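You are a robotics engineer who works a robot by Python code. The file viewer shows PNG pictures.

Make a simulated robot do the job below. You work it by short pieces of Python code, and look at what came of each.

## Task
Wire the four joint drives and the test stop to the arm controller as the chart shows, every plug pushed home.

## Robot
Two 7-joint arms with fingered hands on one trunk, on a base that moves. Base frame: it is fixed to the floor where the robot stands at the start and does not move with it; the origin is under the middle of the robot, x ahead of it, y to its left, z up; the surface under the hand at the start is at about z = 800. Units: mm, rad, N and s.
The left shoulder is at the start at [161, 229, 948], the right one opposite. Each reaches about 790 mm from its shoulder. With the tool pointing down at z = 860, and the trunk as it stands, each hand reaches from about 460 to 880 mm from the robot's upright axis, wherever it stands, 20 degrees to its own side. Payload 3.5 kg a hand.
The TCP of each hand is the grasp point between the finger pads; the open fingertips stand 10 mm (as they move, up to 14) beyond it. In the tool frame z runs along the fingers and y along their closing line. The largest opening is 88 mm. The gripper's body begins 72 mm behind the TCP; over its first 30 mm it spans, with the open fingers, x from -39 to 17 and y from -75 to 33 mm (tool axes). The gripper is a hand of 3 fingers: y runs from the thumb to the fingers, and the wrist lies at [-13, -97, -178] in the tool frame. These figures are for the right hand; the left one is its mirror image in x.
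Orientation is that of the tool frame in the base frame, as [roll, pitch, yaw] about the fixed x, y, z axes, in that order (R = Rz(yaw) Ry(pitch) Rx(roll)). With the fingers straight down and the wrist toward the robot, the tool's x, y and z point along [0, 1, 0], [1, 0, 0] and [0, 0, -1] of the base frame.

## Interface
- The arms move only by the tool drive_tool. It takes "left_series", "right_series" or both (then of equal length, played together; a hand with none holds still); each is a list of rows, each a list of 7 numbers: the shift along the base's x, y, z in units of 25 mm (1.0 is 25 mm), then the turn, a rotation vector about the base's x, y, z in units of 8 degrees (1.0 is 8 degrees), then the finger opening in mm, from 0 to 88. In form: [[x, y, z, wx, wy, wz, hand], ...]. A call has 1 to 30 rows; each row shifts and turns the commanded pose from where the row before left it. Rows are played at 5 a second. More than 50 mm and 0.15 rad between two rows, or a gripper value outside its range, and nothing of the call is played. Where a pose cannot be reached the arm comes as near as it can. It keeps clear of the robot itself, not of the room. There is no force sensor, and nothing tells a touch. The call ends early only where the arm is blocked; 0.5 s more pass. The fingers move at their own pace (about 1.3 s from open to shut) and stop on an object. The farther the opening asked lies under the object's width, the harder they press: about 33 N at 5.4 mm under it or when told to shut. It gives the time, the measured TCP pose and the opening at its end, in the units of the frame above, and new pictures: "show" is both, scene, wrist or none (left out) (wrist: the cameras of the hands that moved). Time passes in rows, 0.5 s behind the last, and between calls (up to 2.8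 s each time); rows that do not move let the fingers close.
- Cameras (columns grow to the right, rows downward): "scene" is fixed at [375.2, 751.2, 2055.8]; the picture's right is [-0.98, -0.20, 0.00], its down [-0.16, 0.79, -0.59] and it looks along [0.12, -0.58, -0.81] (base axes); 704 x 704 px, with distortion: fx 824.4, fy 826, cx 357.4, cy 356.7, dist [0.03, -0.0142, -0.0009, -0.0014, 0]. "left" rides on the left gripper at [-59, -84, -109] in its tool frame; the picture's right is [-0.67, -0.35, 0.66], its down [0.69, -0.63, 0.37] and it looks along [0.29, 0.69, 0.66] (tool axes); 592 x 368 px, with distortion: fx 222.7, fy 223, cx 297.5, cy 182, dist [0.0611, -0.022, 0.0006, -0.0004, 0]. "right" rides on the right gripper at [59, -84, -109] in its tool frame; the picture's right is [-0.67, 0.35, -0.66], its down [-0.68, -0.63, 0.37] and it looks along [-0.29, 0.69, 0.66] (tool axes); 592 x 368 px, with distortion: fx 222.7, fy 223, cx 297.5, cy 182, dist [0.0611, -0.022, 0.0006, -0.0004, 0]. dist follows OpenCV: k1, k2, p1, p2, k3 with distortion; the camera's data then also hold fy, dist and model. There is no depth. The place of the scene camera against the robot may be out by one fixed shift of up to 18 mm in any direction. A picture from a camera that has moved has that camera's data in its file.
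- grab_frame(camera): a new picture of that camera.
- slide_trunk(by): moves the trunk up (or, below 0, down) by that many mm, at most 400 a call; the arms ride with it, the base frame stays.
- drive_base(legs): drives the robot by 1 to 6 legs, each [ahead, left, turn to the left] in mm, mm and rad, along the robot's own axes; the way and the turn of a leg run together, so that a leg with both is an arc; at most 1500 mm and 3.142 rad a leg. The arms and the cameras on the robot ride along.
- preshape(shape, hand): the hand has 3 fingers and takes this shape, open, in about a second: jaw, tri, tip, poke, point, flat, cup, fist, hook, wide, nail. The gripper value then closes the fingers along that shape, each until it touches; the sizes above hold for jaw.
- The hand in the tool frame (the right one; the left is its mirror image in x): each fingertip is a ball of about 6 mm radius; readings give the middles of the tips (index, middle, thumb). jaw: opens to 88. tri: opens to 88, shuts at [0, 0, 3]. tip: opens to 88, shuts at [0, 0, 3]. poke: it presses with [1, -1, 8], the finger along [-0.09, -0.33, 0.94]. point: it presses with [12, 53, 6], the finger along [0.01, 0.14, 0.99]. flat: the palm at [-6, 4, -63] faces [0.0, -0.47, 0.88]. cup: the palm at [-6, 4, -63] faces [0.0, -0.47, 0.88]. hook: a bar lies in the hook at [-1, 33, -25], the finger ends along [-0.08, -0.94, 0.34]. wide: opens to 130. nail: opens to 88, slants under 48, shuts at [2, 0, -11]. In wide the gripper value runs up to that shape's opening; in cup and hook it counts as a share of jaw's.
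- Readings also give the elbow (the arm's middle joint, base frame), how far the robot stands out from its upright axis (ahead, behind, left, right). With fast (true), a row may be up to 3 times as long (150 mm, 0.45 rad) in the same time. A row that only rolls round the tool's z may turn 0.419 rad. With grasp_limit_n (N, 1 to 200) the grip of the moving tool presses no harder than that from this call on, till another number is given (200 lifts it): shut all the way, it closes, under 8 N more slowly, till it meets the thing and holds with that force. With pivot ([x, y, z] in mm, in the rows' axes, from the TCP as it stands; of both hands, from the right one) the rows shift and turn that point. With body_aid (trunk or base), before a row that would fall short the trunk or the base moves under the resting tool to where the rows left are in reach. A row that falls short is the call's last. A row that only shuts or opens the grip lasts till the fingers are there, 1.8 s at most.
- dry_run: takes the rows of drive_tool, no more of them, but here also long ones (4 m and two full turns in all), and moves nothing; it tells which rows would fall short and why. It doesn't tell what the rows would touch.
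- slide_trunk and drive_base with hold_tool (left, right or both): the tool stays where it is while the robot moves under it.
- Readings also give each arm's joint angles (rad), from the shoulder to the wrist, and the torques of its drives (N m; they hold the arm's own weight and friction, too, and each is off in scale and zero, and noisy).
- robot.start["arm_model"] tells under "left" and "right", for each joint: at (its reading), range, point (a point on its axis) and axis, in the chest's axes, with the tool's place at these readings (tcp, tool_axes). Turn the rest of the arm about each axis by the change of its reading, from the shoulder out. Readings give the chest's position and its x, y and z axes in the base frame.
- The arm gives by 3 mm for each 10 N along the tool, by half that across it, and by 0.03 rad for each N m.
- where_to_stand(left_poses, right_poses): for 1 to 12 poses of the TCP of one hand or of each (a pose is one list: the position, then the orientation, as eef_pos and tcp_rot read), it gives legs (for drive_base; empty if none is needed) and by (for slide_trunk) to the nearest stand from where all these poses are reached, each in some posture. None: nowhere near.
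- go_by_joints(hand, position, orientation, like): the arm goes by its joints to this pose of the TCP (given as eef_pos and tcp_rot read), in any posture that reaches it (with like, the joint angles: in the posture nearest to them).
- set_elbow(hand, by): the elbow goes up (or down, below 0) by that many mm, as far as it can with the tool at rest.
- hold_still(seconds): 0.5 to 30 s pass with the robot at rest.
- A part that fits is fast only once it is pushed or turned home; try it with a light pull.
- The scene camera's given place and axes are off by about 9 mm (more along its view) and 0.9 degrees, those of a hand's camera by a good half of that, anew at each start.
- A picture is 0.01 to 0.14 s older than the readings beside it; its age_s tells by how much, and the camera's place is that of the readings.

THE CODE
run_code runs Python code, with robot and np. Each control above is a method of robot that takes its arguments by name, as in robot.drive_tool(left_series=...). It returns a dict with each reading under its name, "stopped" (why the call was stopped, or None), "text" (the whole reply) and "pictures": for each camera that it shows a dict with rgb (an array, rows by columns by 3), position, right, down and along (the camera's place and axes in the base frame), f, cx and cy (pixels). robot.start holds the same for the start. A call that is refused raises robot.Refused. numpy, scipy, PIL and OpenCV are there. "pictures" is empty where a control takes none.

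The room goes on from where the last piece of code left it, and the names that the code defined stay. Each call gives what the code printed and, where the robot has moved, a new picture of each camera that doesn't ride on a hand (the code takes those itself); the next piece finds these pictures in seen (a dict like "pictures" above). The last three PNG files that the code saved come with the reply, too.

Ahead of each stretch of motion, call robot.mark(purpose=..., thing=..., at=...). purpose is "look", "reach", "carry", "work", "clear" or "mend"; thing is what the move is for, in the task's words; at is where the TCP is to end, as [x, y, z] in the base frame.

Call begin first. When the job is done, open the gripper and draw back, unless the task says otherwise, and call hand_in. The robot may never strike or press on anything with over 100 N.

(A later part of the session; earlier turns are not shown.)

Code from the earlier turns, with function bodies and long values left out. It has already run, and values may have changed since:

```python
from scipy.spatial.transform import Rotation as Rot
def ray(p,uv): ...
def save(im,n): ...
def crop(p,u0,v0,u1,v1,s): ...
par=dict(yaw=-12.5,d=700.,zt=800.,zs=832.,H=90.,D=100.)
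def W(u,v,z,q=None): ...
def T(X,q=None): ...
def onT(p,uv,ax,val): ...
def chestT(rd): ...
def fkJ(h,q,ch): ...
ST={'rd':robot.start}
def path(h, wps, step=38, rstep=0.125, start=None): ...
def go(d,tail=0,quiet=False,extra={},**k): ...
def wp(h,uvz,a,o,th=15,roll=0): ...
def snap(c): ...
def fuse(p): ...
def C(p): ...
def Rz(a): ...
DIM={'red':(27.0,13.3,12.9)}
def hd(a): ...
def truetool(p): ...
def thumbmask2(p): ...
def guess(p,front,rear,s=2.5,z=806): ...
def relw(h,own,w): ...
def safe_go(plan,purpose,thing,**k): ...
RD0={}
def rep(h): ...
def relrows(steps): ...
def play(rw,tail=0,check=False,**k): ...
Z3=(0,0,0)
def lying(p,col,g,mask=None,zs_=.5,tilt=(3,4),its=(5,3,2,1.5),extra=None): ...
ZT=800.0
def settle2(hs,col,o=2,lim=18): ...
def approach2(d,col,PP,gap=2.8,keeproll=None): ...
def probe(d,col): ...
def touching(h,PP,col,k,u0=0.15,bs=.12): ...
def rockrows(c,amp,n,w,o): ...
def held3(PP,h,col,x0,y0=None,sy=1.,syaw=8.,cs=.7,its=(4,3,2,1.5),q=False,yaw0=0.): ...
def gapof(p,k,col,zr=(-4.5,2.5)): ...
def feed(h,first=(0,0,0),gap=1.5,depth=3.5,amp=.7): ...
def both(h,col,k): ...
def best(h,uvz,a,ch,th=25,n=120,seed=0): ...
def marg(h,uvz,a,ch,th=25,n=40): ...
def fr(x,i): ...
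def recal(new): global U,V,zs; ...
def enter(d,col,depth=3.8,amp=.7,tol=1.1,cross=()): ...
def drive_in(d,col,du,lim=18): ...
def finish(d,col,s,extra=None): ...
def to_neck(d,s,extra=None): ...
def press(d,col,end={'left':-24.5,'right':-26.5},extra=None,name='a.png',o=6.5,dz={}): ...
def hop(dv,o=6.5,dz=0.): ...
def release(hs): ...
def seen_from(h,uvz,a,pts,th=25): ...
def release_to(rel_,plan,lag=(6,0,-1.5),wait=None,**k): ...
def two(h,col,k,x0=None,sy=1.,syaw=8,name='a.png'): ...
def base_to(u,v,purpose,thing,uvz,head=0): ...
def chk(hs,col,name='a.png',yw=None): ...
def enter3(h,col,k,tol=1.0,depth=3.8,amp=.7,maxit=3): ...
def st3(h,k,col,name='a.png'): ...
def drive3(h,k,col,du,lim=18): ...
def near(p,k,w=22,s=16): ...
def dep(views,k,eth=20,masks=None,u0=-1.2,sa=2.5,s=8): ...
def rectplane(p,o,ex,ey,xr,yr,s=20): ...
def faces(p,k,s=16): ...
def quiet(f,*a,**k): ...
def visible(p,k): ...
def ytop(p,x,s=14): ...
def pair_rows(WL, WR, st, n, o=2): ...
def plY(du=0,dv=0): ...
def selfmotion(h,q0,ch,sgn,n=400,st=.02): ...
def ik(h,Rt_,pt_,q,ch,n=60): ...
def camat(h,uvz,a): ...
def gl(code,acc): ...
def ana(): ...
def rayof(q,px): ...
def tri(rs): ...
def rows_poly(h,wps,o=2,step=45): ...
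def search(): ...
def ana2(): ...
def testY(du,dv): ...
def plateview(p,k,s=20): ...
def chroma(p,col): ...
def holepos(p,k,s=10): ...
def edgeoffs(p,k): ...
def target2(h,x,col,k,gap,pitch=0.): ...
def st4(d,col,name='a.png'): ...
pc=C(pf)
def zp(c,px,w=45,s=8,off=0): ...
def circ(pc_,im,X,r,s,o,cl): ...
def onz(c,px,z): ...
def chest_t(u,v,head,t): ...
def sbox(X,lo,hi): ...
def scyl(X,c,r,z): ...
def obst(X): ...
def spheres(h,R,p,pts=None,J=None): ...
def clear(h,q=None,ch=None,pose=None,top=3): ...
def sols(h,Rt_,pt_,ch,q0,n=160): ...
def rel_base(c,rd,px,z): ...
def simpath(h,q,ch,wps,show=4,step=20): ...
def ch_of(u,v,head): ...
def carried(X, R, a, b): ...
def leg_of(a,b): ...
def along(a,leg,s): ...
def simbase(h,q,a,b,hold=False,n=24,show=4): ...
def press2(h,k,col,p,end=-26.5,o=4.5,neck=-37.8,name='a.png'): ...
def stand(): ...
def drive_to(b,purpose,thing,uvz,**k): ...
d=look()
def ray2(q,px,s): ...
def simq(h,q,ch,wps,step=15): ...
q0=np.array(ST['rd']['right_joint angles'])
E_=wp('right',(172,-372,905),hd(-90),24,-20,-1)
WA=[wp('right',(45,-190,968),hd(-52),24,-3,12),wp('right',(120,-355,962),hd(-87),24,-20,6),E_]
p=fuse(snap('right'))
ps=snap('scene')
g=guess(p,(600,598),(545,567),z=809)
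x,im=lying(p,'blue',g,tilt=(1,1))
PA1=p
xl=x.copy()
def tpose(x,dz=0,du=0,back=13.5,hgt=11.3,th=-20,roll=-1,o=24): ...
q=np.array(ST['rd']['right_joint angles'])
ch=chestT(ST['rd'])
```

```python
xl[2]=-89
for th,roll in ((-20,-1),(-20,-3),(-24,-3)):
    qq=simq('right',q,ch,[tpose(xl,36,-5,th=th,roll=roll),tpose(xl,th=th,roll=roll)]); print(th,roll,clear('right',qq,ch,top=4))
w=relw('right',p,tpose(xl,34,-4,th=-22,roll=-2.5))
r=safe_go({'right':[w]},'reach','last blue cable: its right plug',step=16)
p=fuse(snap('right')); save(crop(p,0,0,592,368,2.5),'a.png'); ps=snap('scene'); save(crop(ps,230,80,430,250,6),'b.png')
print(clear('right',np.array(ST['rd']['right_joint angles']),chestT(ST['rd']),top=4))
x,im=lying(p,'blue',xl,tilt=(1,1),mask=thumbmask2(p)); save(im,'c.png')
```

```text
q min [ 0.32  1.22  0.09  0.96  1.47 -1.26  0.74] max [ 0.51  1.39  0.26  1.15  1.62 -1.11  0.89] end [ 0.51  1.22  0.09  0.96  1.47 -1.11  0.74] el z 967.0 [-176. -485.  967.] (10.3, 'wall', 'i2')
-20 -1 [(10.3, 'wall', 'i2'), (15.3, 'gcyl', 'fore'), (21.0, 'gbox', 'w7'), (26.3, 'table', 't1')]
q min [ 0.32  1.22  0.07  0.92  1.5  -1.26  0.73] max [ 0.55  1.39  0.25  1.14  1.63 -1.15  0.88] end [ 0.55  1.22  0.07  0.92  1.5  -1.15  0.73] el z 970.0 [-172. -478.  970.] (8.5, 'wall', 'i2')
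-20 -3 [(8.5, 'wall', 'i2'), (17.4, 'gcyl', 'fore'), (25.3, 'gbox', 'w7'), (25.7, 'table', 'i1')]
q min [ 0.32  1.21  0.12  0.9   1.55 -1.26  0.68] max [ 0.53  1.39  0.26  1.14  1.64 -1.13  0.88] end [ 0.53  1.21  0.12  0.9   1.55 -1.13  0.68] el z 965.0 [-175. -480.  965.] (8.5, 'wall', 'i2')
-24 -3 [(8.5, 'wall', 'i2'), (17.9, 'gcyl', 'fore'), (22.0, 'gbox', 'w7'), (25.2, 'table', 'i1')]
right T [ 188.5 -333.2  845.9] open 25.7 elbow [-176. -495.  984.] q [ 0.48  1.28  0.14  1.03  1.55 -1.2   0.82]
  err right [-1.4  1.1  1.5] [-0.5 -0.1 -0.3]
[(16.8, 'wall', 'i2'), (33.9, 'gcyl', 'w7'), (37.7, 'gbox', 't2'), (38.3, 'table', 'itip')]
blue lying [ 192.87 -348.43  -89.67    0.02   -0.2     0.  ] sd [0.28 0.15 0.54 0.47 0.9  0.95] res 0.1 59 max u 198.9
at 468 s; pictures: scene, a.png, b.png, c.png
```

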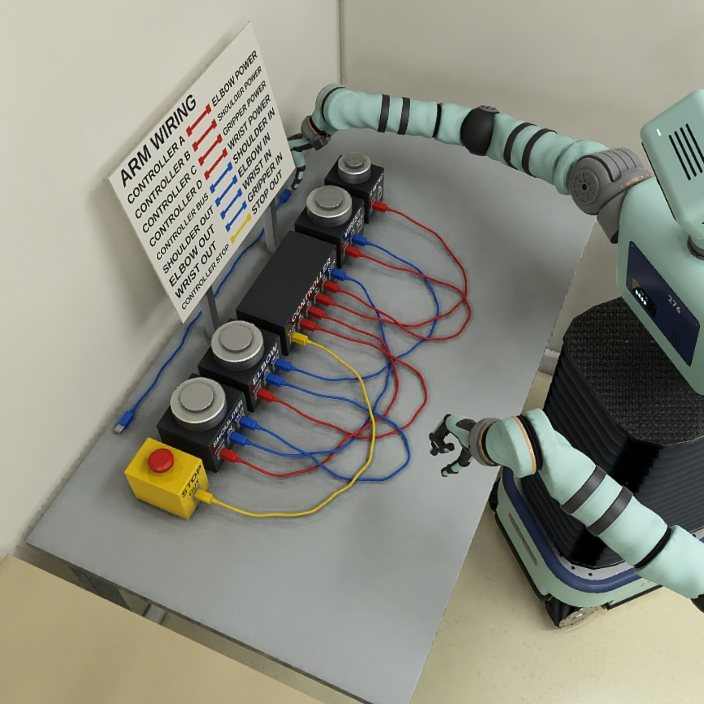

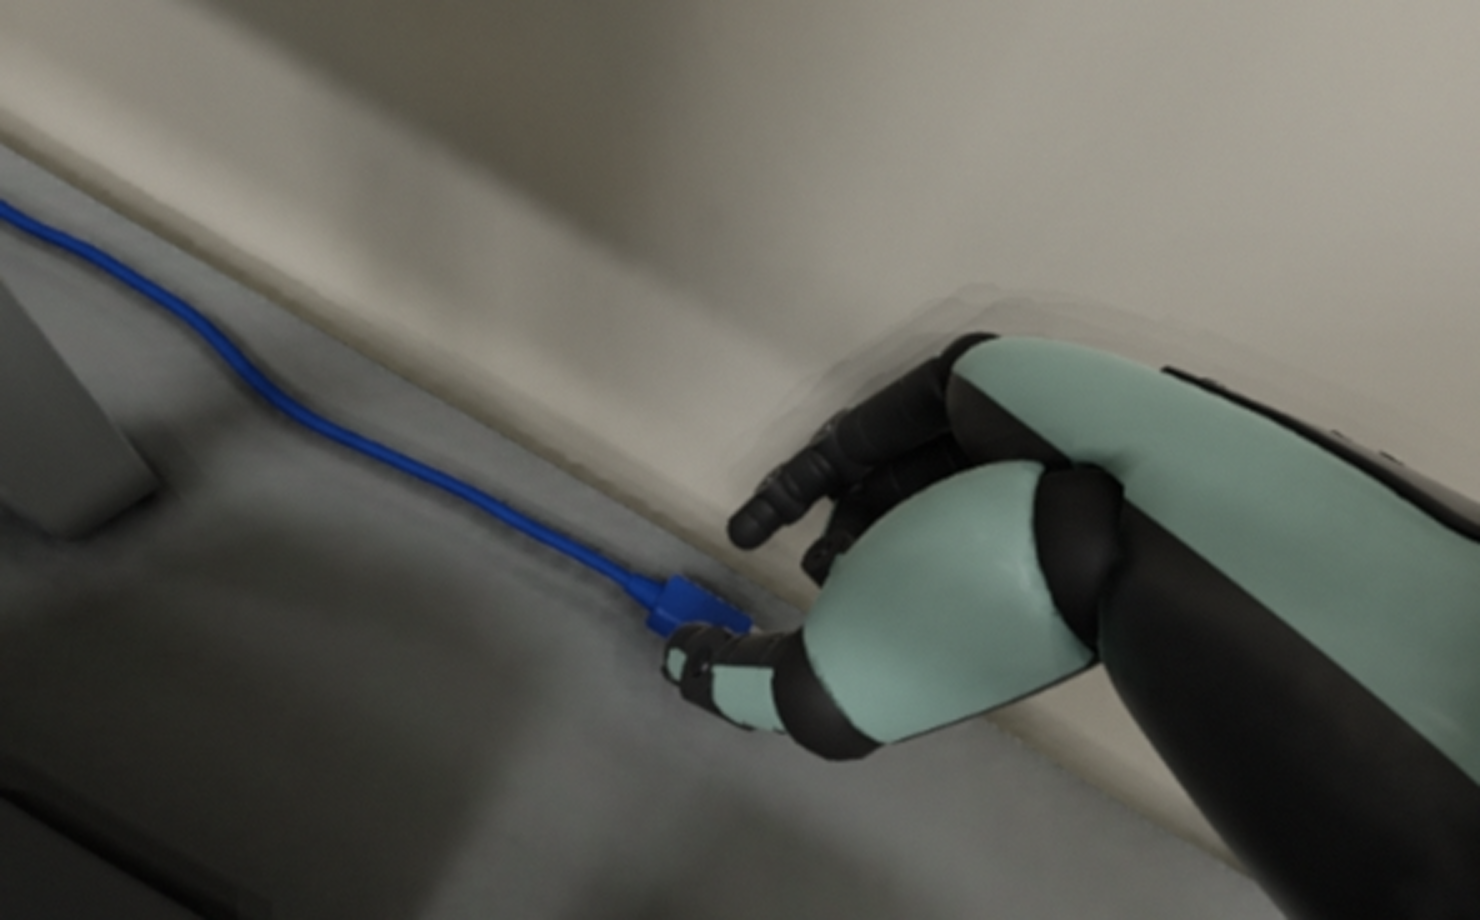

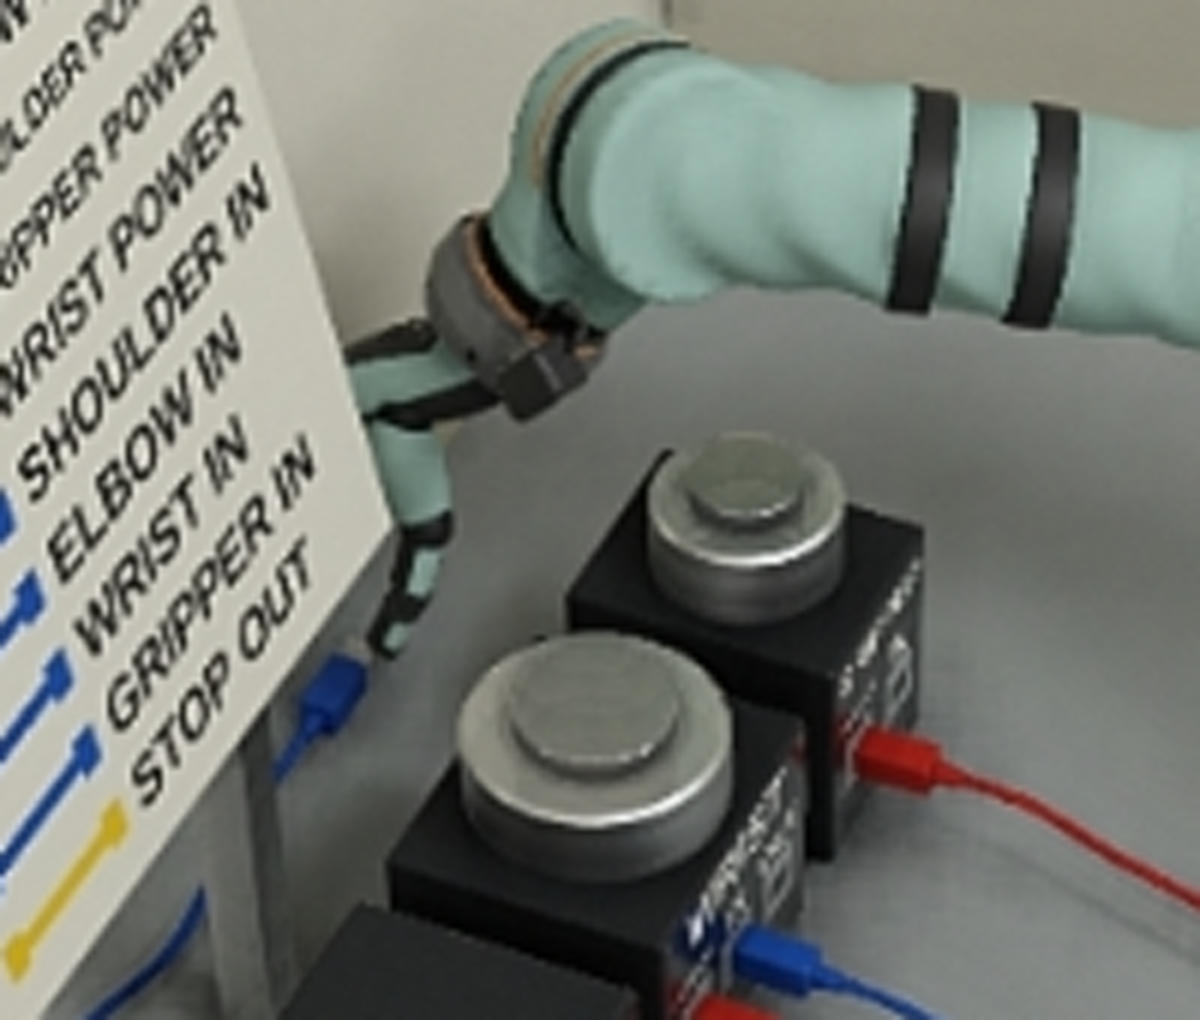

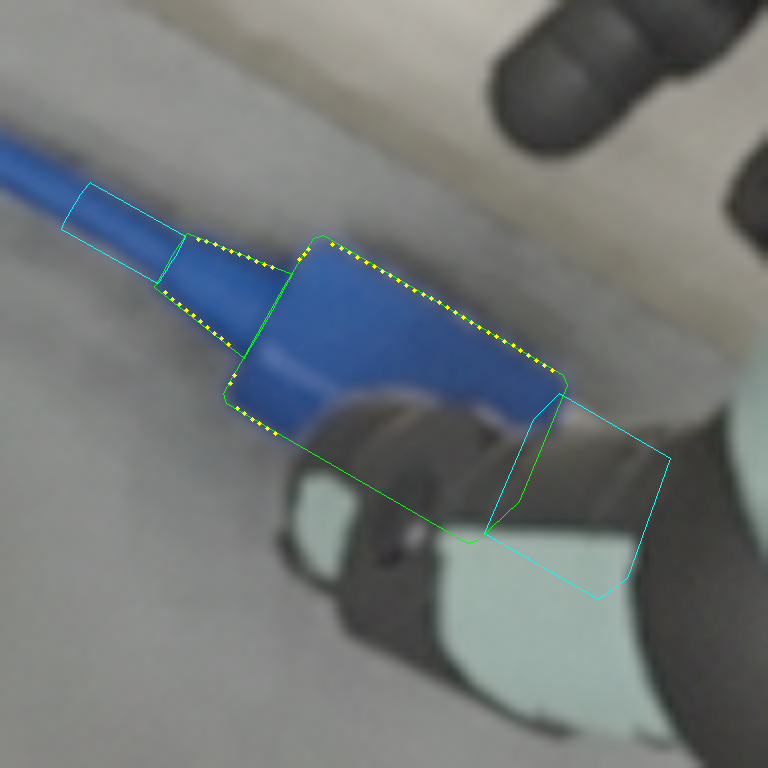

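```python
A=[];b=[]
for pp,pxs in ((PA1,((100,60),(440,267))),(p,((200,10),(590,235)))):
    for px in pxs:
        o,dd=ray2(C(pp),px,2.5); n=np.array([-dd[2],dd[0]]); n/=np.linalg.norm(n); A.append(n); b.append(n@o[[0,2]])
uw=np.linalg.lstsq(np.array(A),np.array(b),rcond=None)[0]; print('wall u, shadow z',uw.round(1))
x[2]=-89.3; xl=x.copy()
if uw[0]>235:
    r=go({'right':[relw('right',p,tpose(xl,16,0,th=-22,roll=-2,hgt=11.5)),relw('right',p,tpose(xl,0,0,th=-22,roll=-2,hgt=11.5))]},step=7)
    p=fuse(snap('right')); save(crop(p,0,0,592,368,2.5),'a.png'); ps=snap('scene'); save(crop(ps,230,80,430,250,6),'b.png')
    print(clear('right',np.array(ST['rd']['right_joint angles']),chestT(ST['rd']),top=4))
    x,im=lying(p,'blue',xl,tilt=(1,1),mask=thumbmask2(p)); save(im,'c.png'); R,t=truetool(p); ft=np.array(ST['rd']['right_fingertips']); print(T(t).round(1),T(t+ft@R.T).round(1))
```

```text
wall u, shadow z [255.1 858. ]
right T [ 193.1 -335.2  812.6] open 25.7 elbow [-178. -486.  969.] q [ 0.5   1.22  0.13  0.95  1.52 -1.12  0.72]
  err right [-0.4 -0.5  0.9] [ 0.5  0.2 -0.1]
[(11.1, 'wall', 'i2'), (20.4, 'gcyl', 'w7'), (23.0, 'gbox', 'w7'), (29.8, 'table', 'i1')]
blue lying [ 192.63 -347.66  -89.92    0.42   -0.89    0.01] sd [0.27 0.1  0.53 0.42 0.88 0.86] res 0.13 87 max u 198.7
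[ 193.1 -335.   813. ] [[ 211.  -333.7  809.2]
 [ 191.  -356.8  846.4]
 [ 173.1 -334.8  812.3]]
at 470 s; pictures: scene, a.png, b.png, c.png
```

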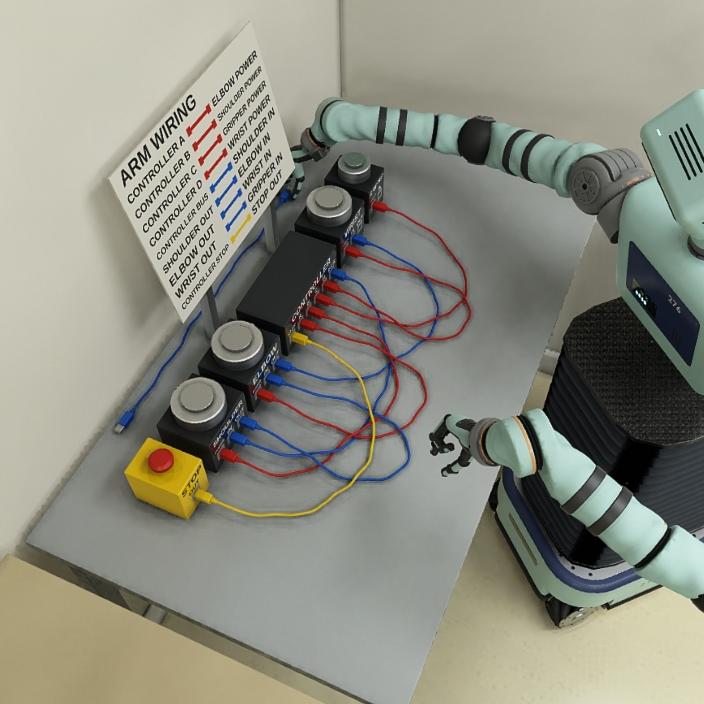

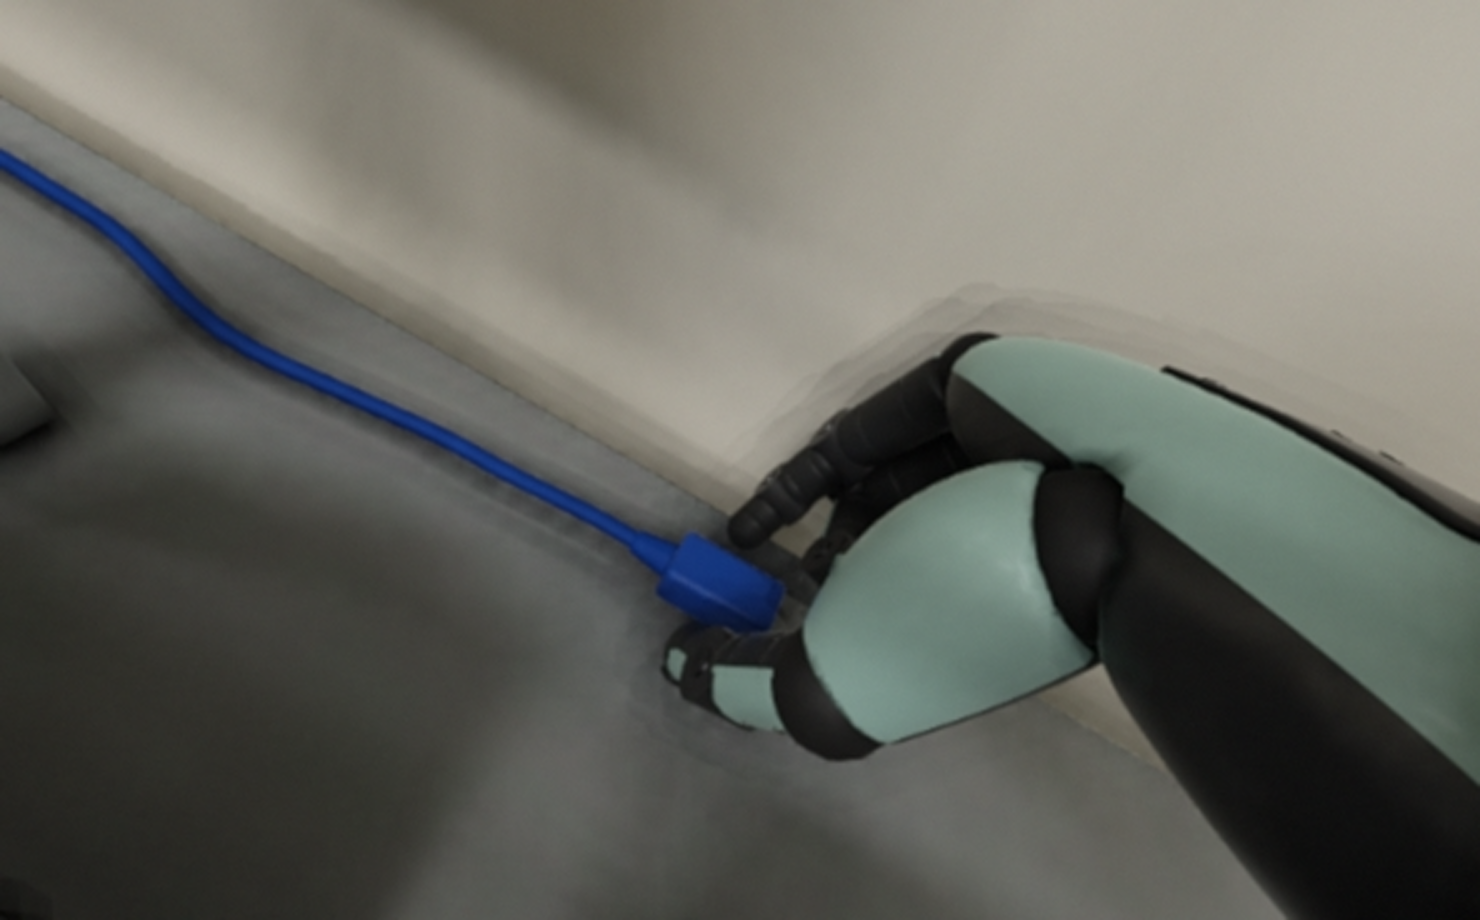

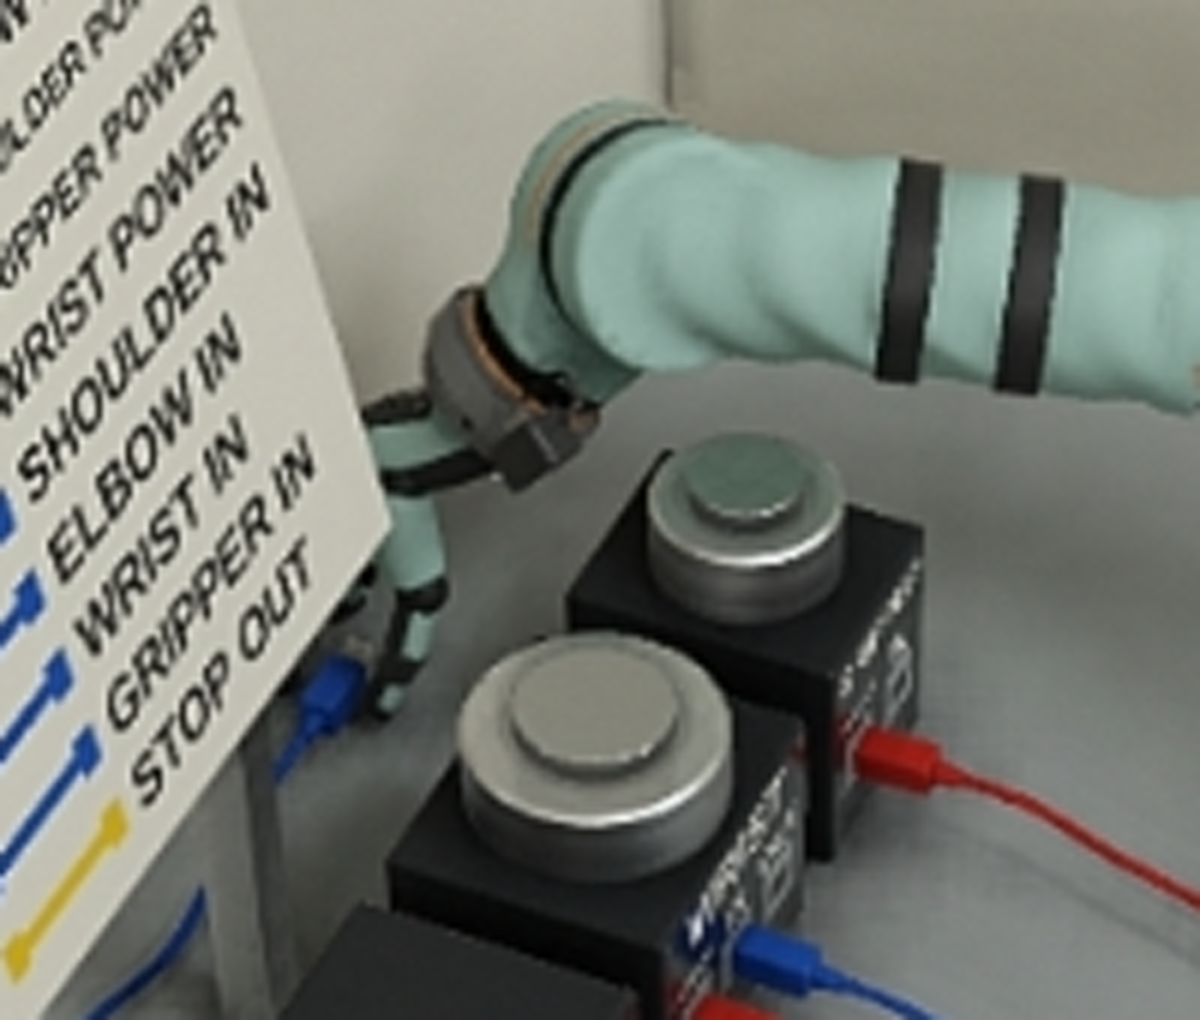

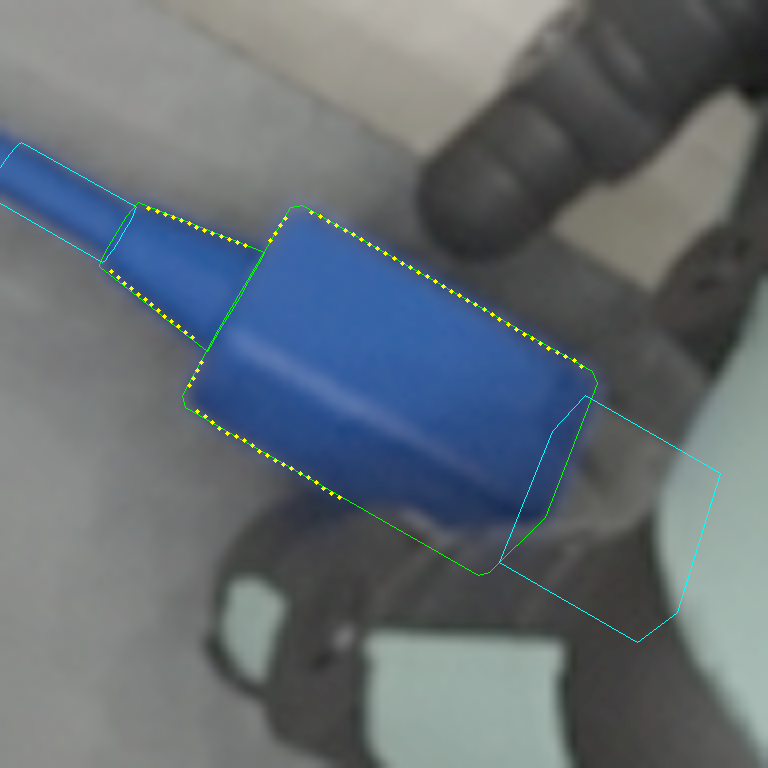

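```python
r=play({'right':relrows([((0,1.5,-2.0),Z3,24,1),(Z3,Z3,2,1)])},grasp_limit_n=7)
print(r['right_gripper_width'],r['right_fingertips'])
p=fuse(snap('right')); x,im=lying(p,'blue',xl,tilt=(5,5),mask=thumbmask2(p)); save(im,'c.png'); R,t=truetool(p); ft=np.array(ST['rd']['right_fingertips']); print(T(t).round(1),T(t+ft@R.T).round(1))
def plug_in_tool(p,x,col='blue'):
    R,t=truetool(p); Rp=Rz(x[2]+par['yaw'])@Rot.from_euler('xy',x[4:6],degrees=True).as_matrix(); tp=W(x[0],x[1],ZT+DIM[col][2]/2+x[3]); return R.T@Rp,R.T@(tp-t)
PIT=plug_in_tool(p,x); print(PIT[0].round(2),PIT[1].round(1))
```

```text
11.5 [[-0.4, 10.9, 2.9], [-7.2, -2.8, -44.6], [0.2, -12.7, 2.3]]
blue lying [ 192.01 -348.26  -90.85   -0.02   -0.5    -2.51] sd [0.33 0.1  1.2  0.49 3.36 1.91] res 0.08 71 max u 198.0
[ 192.5 -333.8  810. ] [[ 203.2 -332.9  806.7]
 [ 191.5 -357.5  848.6]
 [ 179.7 -332.9  808.5]]
[[-0.91 -0.01  0.42]
 [-0.03  1.   -0.03]
 [-0.42 -0.04 -0.91]] [-14.7  -0.5  -2.2]
at 472 s; pictures: scene, c.png
```

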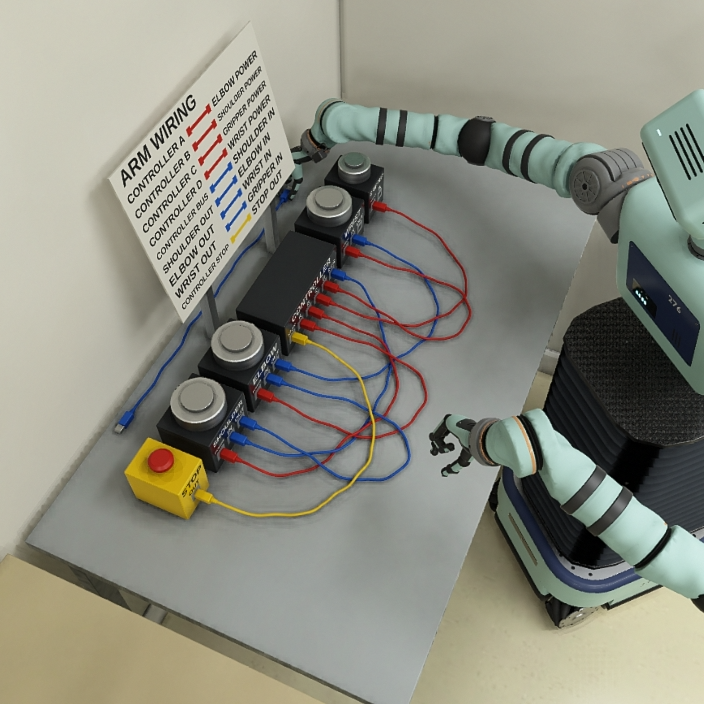

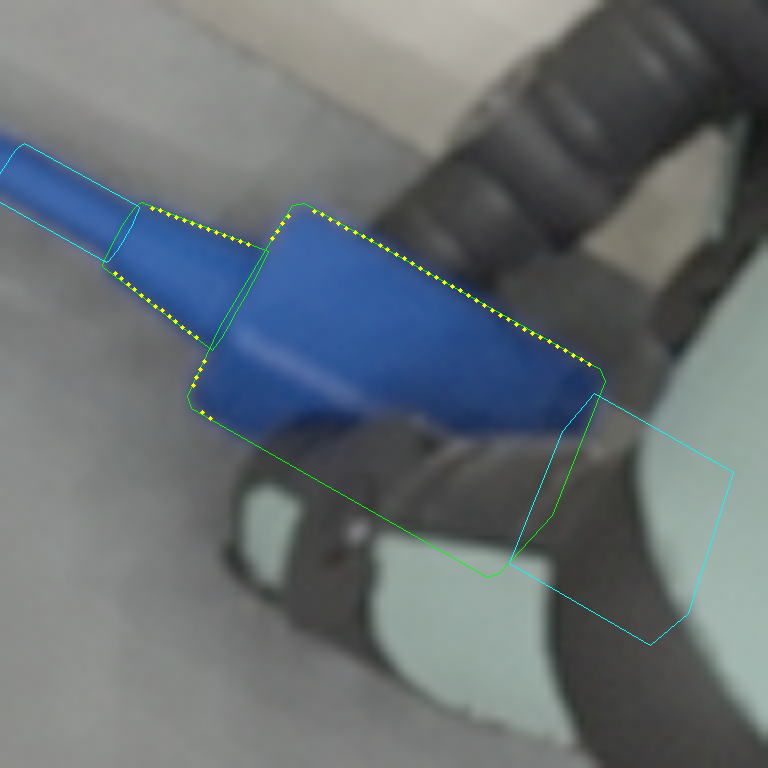

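```python
WD=[wp('right',(191,-341,824),hd(-90),2,-22,-2),wp('right',(184,-400,838),hd(-92),2,-17,-1)]
simq('right',np.array(ST['rd']['right_joint angles']),chestT(ST['rd']),WD)
RD0['right']=ST['rd']
r=safe_go({'right':WD},'carry','last blue cable',step=14,extra={'grasp_limit_n':9})
print(r['right_gripper_width'],r['right_fingertips'])
p=fuse(snap('right')); save(crop(p,0,0,592,368,2.5),'a.png')
q=np.array(ST['rd']['right_joint angles']); SA=stand()
for M2 in ((-690,-10,8),):
    q2=simbase('right',q,SA,M2,show=3); simbase('left',np.array(ST['rd']['left_joint angles']),SA,M2,show=12)
```

```text
q min [ 0.31  1.24  0.13  0.98  1.52 -1.16  0.76] max [ 0.48  1.32  0.22  1.03  1.54 -1.14  0.78] end [ 0.31  1.32  0.22  1.03  1.54 -1.15  0.76] el z 972.0 [-192. -524.  989.] (12.3, 'wall', 'i2')
right T [ 185.5 -400.3  836.3] open 10.1 elbow [-196. -525.  993.] q [ 0.3   1.33  0.23  1.04  1.55 -1.15  0.75]
  err right [ 1.5 -0.3 -1.7] [-0.1  0.1  0.4]
10.1 [[1.5, 11.3, 3.8], [-6.8, -2.1, -45.8], [0.1, -12.7, 3.4]]
  base [-685. -231.   41.] tcp [ 157. -443.  840.]  el [-228. -536.  989.] d 538.0 [(29.7, 'gbox', 't2'), (30.4, 'table', 'itip')]
  base [-693. -200.   36.] tcp [ 128. -481.  840.]  el [-264. -542.  989.] d 538.0 [(30.4, 'table', 'itip'), (44.1, 'gcyl', 'cam')]
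  base [-699. -168.   32.] tcp [  96. -517.  840.]  el [-299. -545.  989.] d 538.0 [(30.4, 'table', 'itip'), (67.3, 'gcyl', 'cam')]
  base [-703. -137.   27.] tcp [  61. -549.  840.]  el [-335. -545.  989.] d 538.0 [(30.4, 'table', 'itip'), (97.6, 'gcyl', 'cam')]
  base [-703. -105.   22.] tcp [  24. -579.  840.]  el [-371. -542.  989.] d 538.0 [(30.4, 'table', 'itip'), (79.7, 'rwall', 'wrist')]
  base [-702.  -73.   17.] tcp [ -16. -606.  840.]  el [-406. -536.  989.] d 538.0 [(30.4, 'table', 'itip'), (62.1, 'rwall', 'wrist')]
  base [-697.  -41.   13.] tcp [ -58. -629.  840.]  el [-441. -527.  989.] d 538.0 [(30.4, 'table', 'itip'), (45.8, 'rwall', 'palm')]
  base [-690.  -10.    8.] tcp [-102. -649.  840.]  el [-475. -515.  989.] d 538.0 [(27.7, 'rwall', 'palm'), (30.4, 'table', 'itip')]
   worst [(24.9, 'gbox', 't2')]
  base [-703. -137.   27.] tcp [-249.  200.  950.]  el [-595.  395. 1053.] d 395.0 [(141.6, 'table', 'ttip'), (241.8, 'row', 'itip')]
  base [-690.  -10.    8.] tcp [-152.  161.  950.]  el [-415.  458. 1053.] d 395.0 [(141.6, 'table', 'ttip'), (154.0, 'row', 'itip')]
   worst [(141.6, 'table', 'ttip')]
at 473 s; pictures: scene, a.png
```

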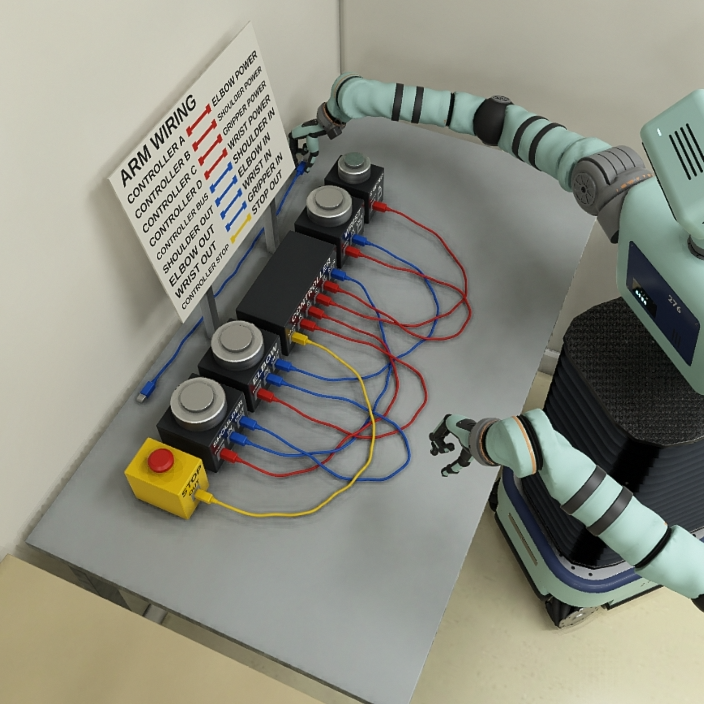

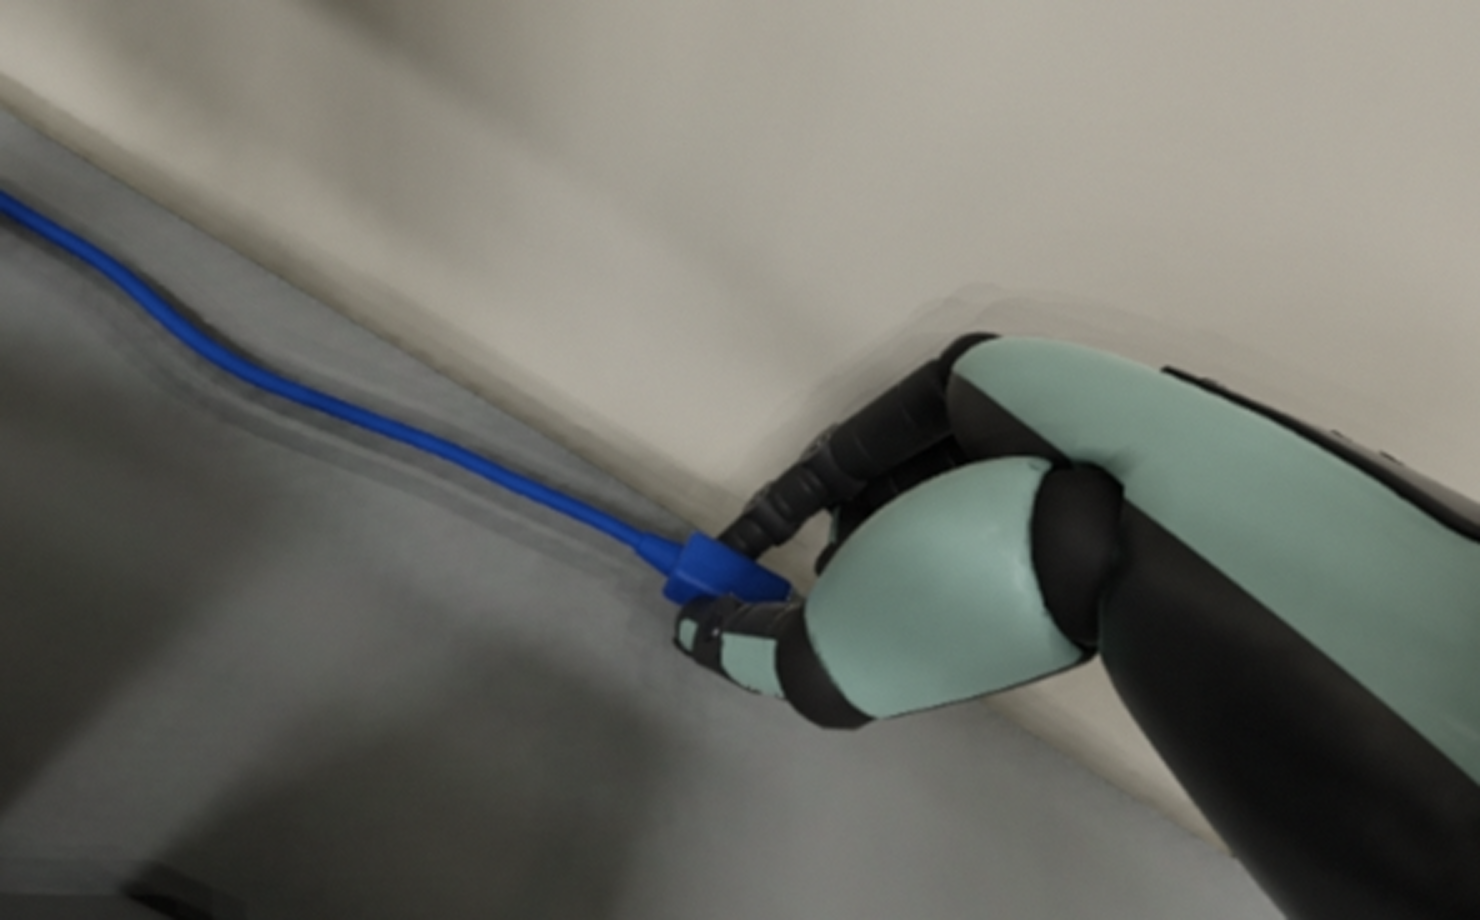

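```python
M2=(-690,-5,10)
q2=quiet(simbase,'right',q,SA,M2)[0]; R2,p2_,_,_=fkJ('right',q2,ch_of(*M2)); print(T(p2_).round(0))
for Bp in ((-678,-110,0),(-676,-105,-6),(-678,-95,-12)):
    print('stand',Bp); q3,t_=quiet(simbase,'right',q2,M2,Bp,True); print(t_.splitlines()[-2]); ch=ch_of(*Bp)
    for Hh in (wp('right',(-340,-635,1220),hd(-130),2,30),wp('right',(-330,-640,1230),hd(-115),2,35,15),wp('right',(-300,-640,1270),hd(-120),2,35,20)):
        qh=simq('right',q3,ch,[wp('right',(-200,-630,990),hd(-128),2,5,3),Hh])
    ql=simq('right',qh,ch,[wp('right',(-300,-540,1090),hd(-105),2,15,8),wp('right',(-260,-555,930),hd(-85),2,-8),wp('right',(-190,-570,812),hd(-70),2,-20)])
    ql=simq('right',ql,ch,[wp('right',(-170,-560,850),hd(-50),24,0),wp('right',(-80,-480,850),hd(20),24,25),wp('right',(-80,-480,812),hd(20),24,25)])
    ql=simq('right',ql,ch,[wp('right',(-80,-400,880),hd(5),24,25),wp('right',(-30,-289,840),hd(0),24,25)])
    ql=simq('right',ql,ch,[wp('right',(-100,-400,890),hd(-20),24,25),wp('right',(-190,-565,850),hd(-70),24,25),wp('right',(-190,-565,812),hd(-70),24,25)])
    ql=simq('right',ql,ch,[wp('right',(-150,-500,860),hd(-35),24,25),wp('right',(-30,-392,840),hd(0),24,25)])
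```

```text
[ -80. -623.  840.]
stand (-678, -110, 0)
  base [-678. -110.    0.] tcp [ -80. -623.  840.] [ 0.58  1.21 -0.1   1.46  1.31 -1.32  1.26] el [-479. -617.  965.] d 477.0 [(30.4, 'table', 'itip'), (52.9, 'rwall', 'palm')]
q min [-2.28  1.25 -0.08  1.51  1.33 -3.12  1.3 ] max [ 0.56  1.89  3.21  1.9   2.77 -1.36  2.18] end [-2.28  1.75  3.21  1.79  2.77 -3.1   2.08] el z 974.0 [-582. -613. 1222.] (32.3, 'rwall', 'elbow')
q min [-0.02  1.25 -0.08  1.51  1.32 -2.88  1.3 ] max [ 0.56  1.81  1.22  2.01  2.3  -1.36  1.62] end [-0.02  1.81  1.22  1.94  2.3  -2.88  1.62] el z 973.0 [-565. -637. 1151.] (31.4, 'rwall', 'elbow')
q min [ 0.07  1.25 -0.08  1.51  1.33 -2.63  1.3 ] max [ 0.55  1.97  0.97  1.97  2.06 -1.36  1.64] end [ 0.15  1.97  0.97  1.79  2.04 -2.63  1.47] el z 974.0 [-553. -618. 1193.] (31.8, 'rwall', 'elbow')
q min [ 0.14  0.55  0.75  1.51  1.9  -2.71  0.48] max [ 0.65  1.96  0.98  2.3   2.34 -2.43  1.78] end [ 0.65  0.55  0.82  1.51  1.9  -2.56  0.48] el z 835.0 [-445. -504.  838.] (-9.2, 'table', 'elbow')
q min [ 0.65  0.48  0.53  1.04  1.92 -3.14 -0.65] max [ 1.04  0.59  0.81  1.61  2.39 -2.57  0.46] end [ 1.04  0.48  0.67  1.04  2.29 -3.14 -0.65] el z 841.0 [-346. -454.  901.] (-7.8, 'table', 'elbow')
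q min [ 1.01 -0.11  0.55  1.12  1.14 -3.08 -0.92] max [ 1.3   0.47  1.    1.53  2.3  -2.42 -0.3 ] end [ 1.2  -0.08  0.77  1.39  1.14 -2.42 -0.92] el z 874.0 [-337. -284.  892.] (22.7, 'wbox', 'itip')
q min [ 0.71 -0.2   0.79  1.45  0.87 -3.21 -0.86] max [ 1.44  0.08  1.29  2.11  1.39 -2.18 -0.3 ] end [ 0.71  0.05  0.91  2.08  0.87 -2.18 -0.45] el z 795.0 [-437. -362.  795.] (-17.5, 'table', 'elbow')
q min [ 0.73  0.03  0.85  1.27  0.93 -2.99 -0.95] max [ 1.23  0.15  1.05  2.08  1.78 -2.24 -0.18] end [ 1.23  0.11  0.93  1.27  1.28 -2.59 -0.95] el z 798.0 [-318. -340.  908.] (-18.8, 'table', 'elbow')
stand (-676, -105, -6)
  base [-676. -105.   -6.] tcp [ -80. -623.  840.] [ 0.8   1.08 -0.21  1.37  1.26 -1.36  1.21] el [-476. -605.  953.] d 492.0 [(30.4, 'table', 'itip'), (52.9, 'rwall', 'palm')]
q min [ 0.75  1.11 -2.03  1.42  1.28 -3.15  1.26] max [ 2.99  1.81 -0.17  1.89  2.81 -1.41  2.18] end [ 2.99  1.77 -2.03  1.79  2.81 -3.15  2.13] el z 959.0 [-582. -615. 1223.] (31.7, 'rwall', 'elbow')
q min [ 0.54  1.11 -0.21  1.42  1.28 -2.44  1.26] max [ 0.78  1.94  0.46  1.98  2.06 -1.41  1.58] end [ 0.62  1.94  0.46  1.92  2.06 -2.44  1.35] el z 959.0 [-606. -629. 1183.] (31.0, 'rwall', 'elbow')
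q min [ 0.72  1.11 -0.54  1.43  1.28 -2.96  1.26] max [ 1.77  1.78 -0.15  1.96  2.19 -1.41  1.71] end [ 1.77  1.68 -0.54  1.84  2.19 -2.96  1.71] el z 959.0 [-530. -625. 1178.] (31.5, 'rwall', 'elbow')
q min [ 1.21  1.6  -1.4   1.45  1.89 -2.92 -0.5 ] max [ 1.77  2.22 -0.36  2.31  2.77 -0.68  1.77] end [ 1.21  1.6  -1.37  1.45  2.77 -0.85 -0.5 ] el z 1091.0 [-517. -641. 1091.] (9.8, 'rwall', 'wrist')
q min [ 1.23  1.05 -1.37  0.88  2.48 -1.65 -1.74] max [ 1.39  1.62 -1.11  1.55  2.8  -0.86 -0.51] end [ 1.33  1.05 -1.11  0.88  2.77 -1.61 -1.74] el z 1024.0 [-389. -565. 1024.] (12.7, 'rwall', 'wrist')
q min [ 1.34  0.9  -1.29  0.99  2.25 -1.54 -1.68] max [ 1.53  1.2  -1.11  1.43  2.74 -0.92 -1.12] end [ 1.53  0.9  -1.29  1.26  2.25 -0.92 -1.12] el z 1032.0 [-346. -517. 1046.] (22.7, 'wbox', 'itip')
q min [ 1.37  0.96 -1.54  1.33  0.89 -0.89 -1.06] max [ 1.6   1.77 -1.3   2.05  2.22 -0.61  0.84] end [ 1.37  1.69 -1.54  2.02  0.89 -0.72  0.84] el z 1055.0 [-532. -642. 1117.] (24.4, 'table', 'i1')
q min [ 1.39  1.03 -1.6   1.13  0.92 -1.05 -1.4 ] max [ 1.57  1.73 -1.32  2.03  2.53 -0.49  0.75] end [ 1.5   1.03 -1.32  1.13  2.53 -1.05 -1.4 ] el z 1054.0 [-370. -549. 1054.] (22.7, 'gbox', 'itip')
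stand (-678, -95, -12)
  base [-678.  -95.  -12.] tcp [ -80. -623.  840.] [ 0.99  0.93 -0.3   1.21  1.21 -1.36  1.12] el [-474. -582.  951.] d 515.0 [(30.4, 'table', 'itip'), (52.9, 'rwall', 'palm')]
q min [ 0.96  0.96 -1.36  1.28  1.22 -3.08  1.17] max [ 2.36  1.64 -0.29  1.8   2.71 -1.42  2.04] end [ 2.36  1.64 -1.36  1.7   2.71 -3.08  2.04] el z 955.0 [-582. -610. 1220.] (41.7, 'table', 'itip')
q min [ 0.95  0.96 -0.4   1.28  1.22 -2.67  1.17] max [ 1.58  1.65 -0.29  1.94  2.07 -1.42  1.56] end [ 1.58  1.65 -0.4   1.92  2.07 -2.67  1.46] el z 955.0 [-582. -632. 1162.] (38.4, 'rwall', 'elbow')
q min [ 0.94  0.96 -0.57  1.28  1.22 -2.85  1.17] max [ 1.81  1.54 -0.29  1.88  2.   -1.42  1.63] end [ 1.81  1.49 -0.57  1.77  2.   -2.85  1.57] el z 954.0 [-534. -616. 1175.] (41.2, 'rwall', 'elbow')
q min [ 0.5   0.91 -0.62  1.28  1.88 -2.82  0.12] max [ 1.81  1.74  0.2   2.2   2.18 -1.67  1.72] end [ 0.75  0.91 -0.    1.28  1.97 -1.73  0.12] el z 913.0 [-524. -589.  913.] (9.2, 'rwall', 'wrist')
q min [ 0.76  0.57 -0.08  0.52  1.9  -2.25 -1.53] max [ 1.34  0.92 -0.01  1.38  2.09 -1.74  0.1 ] end [ 1.32  0.57 -0.07  0.52  2.   -2.16 -1.53] el z 915.0 [-375. -491.  979.] (12.4, 'rwall', 'wrist')
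q min [ 1.16  0.31 -0.21  0.69  1.59 -2.17 -1.38] max [ 1.27  0.58 -0.07  1.24  2.05 -1.7  -0.86] end [ 1.24  0.31 -0.21  1.03  1.59 -1.7  -0.96] el z 927.0 [-368. -421.  929.] (22.7, 'wbox', 'itip')
q min [ 0.55  0.34 -0.2   1.12  1.08 -1.82 -0.89] max [ 1.21  0.77  0.1   1.9   1.65 -1.66  0.16] end [ 0.55  0.69  0.07  1.88  1.08 -1.66  0.08] el z 845.0 [-557. -548.  845.] (24.4, 'table', 'i1')
q min [ 0.55  0.46 -0.14  0.88  1.13 -1.79 -1.13] max [ 1.26  0.76  0.08  1.88  1.74 -1.67  0.05] end [ 1.26  0.46 -0.14  0.88  1.73 -1.78 -1.13] el z 849.0 [-374. -463.  948.] (22.7, 'gbox', 'itip')
at 473 s; pictures: none, as the robot has not moved
```

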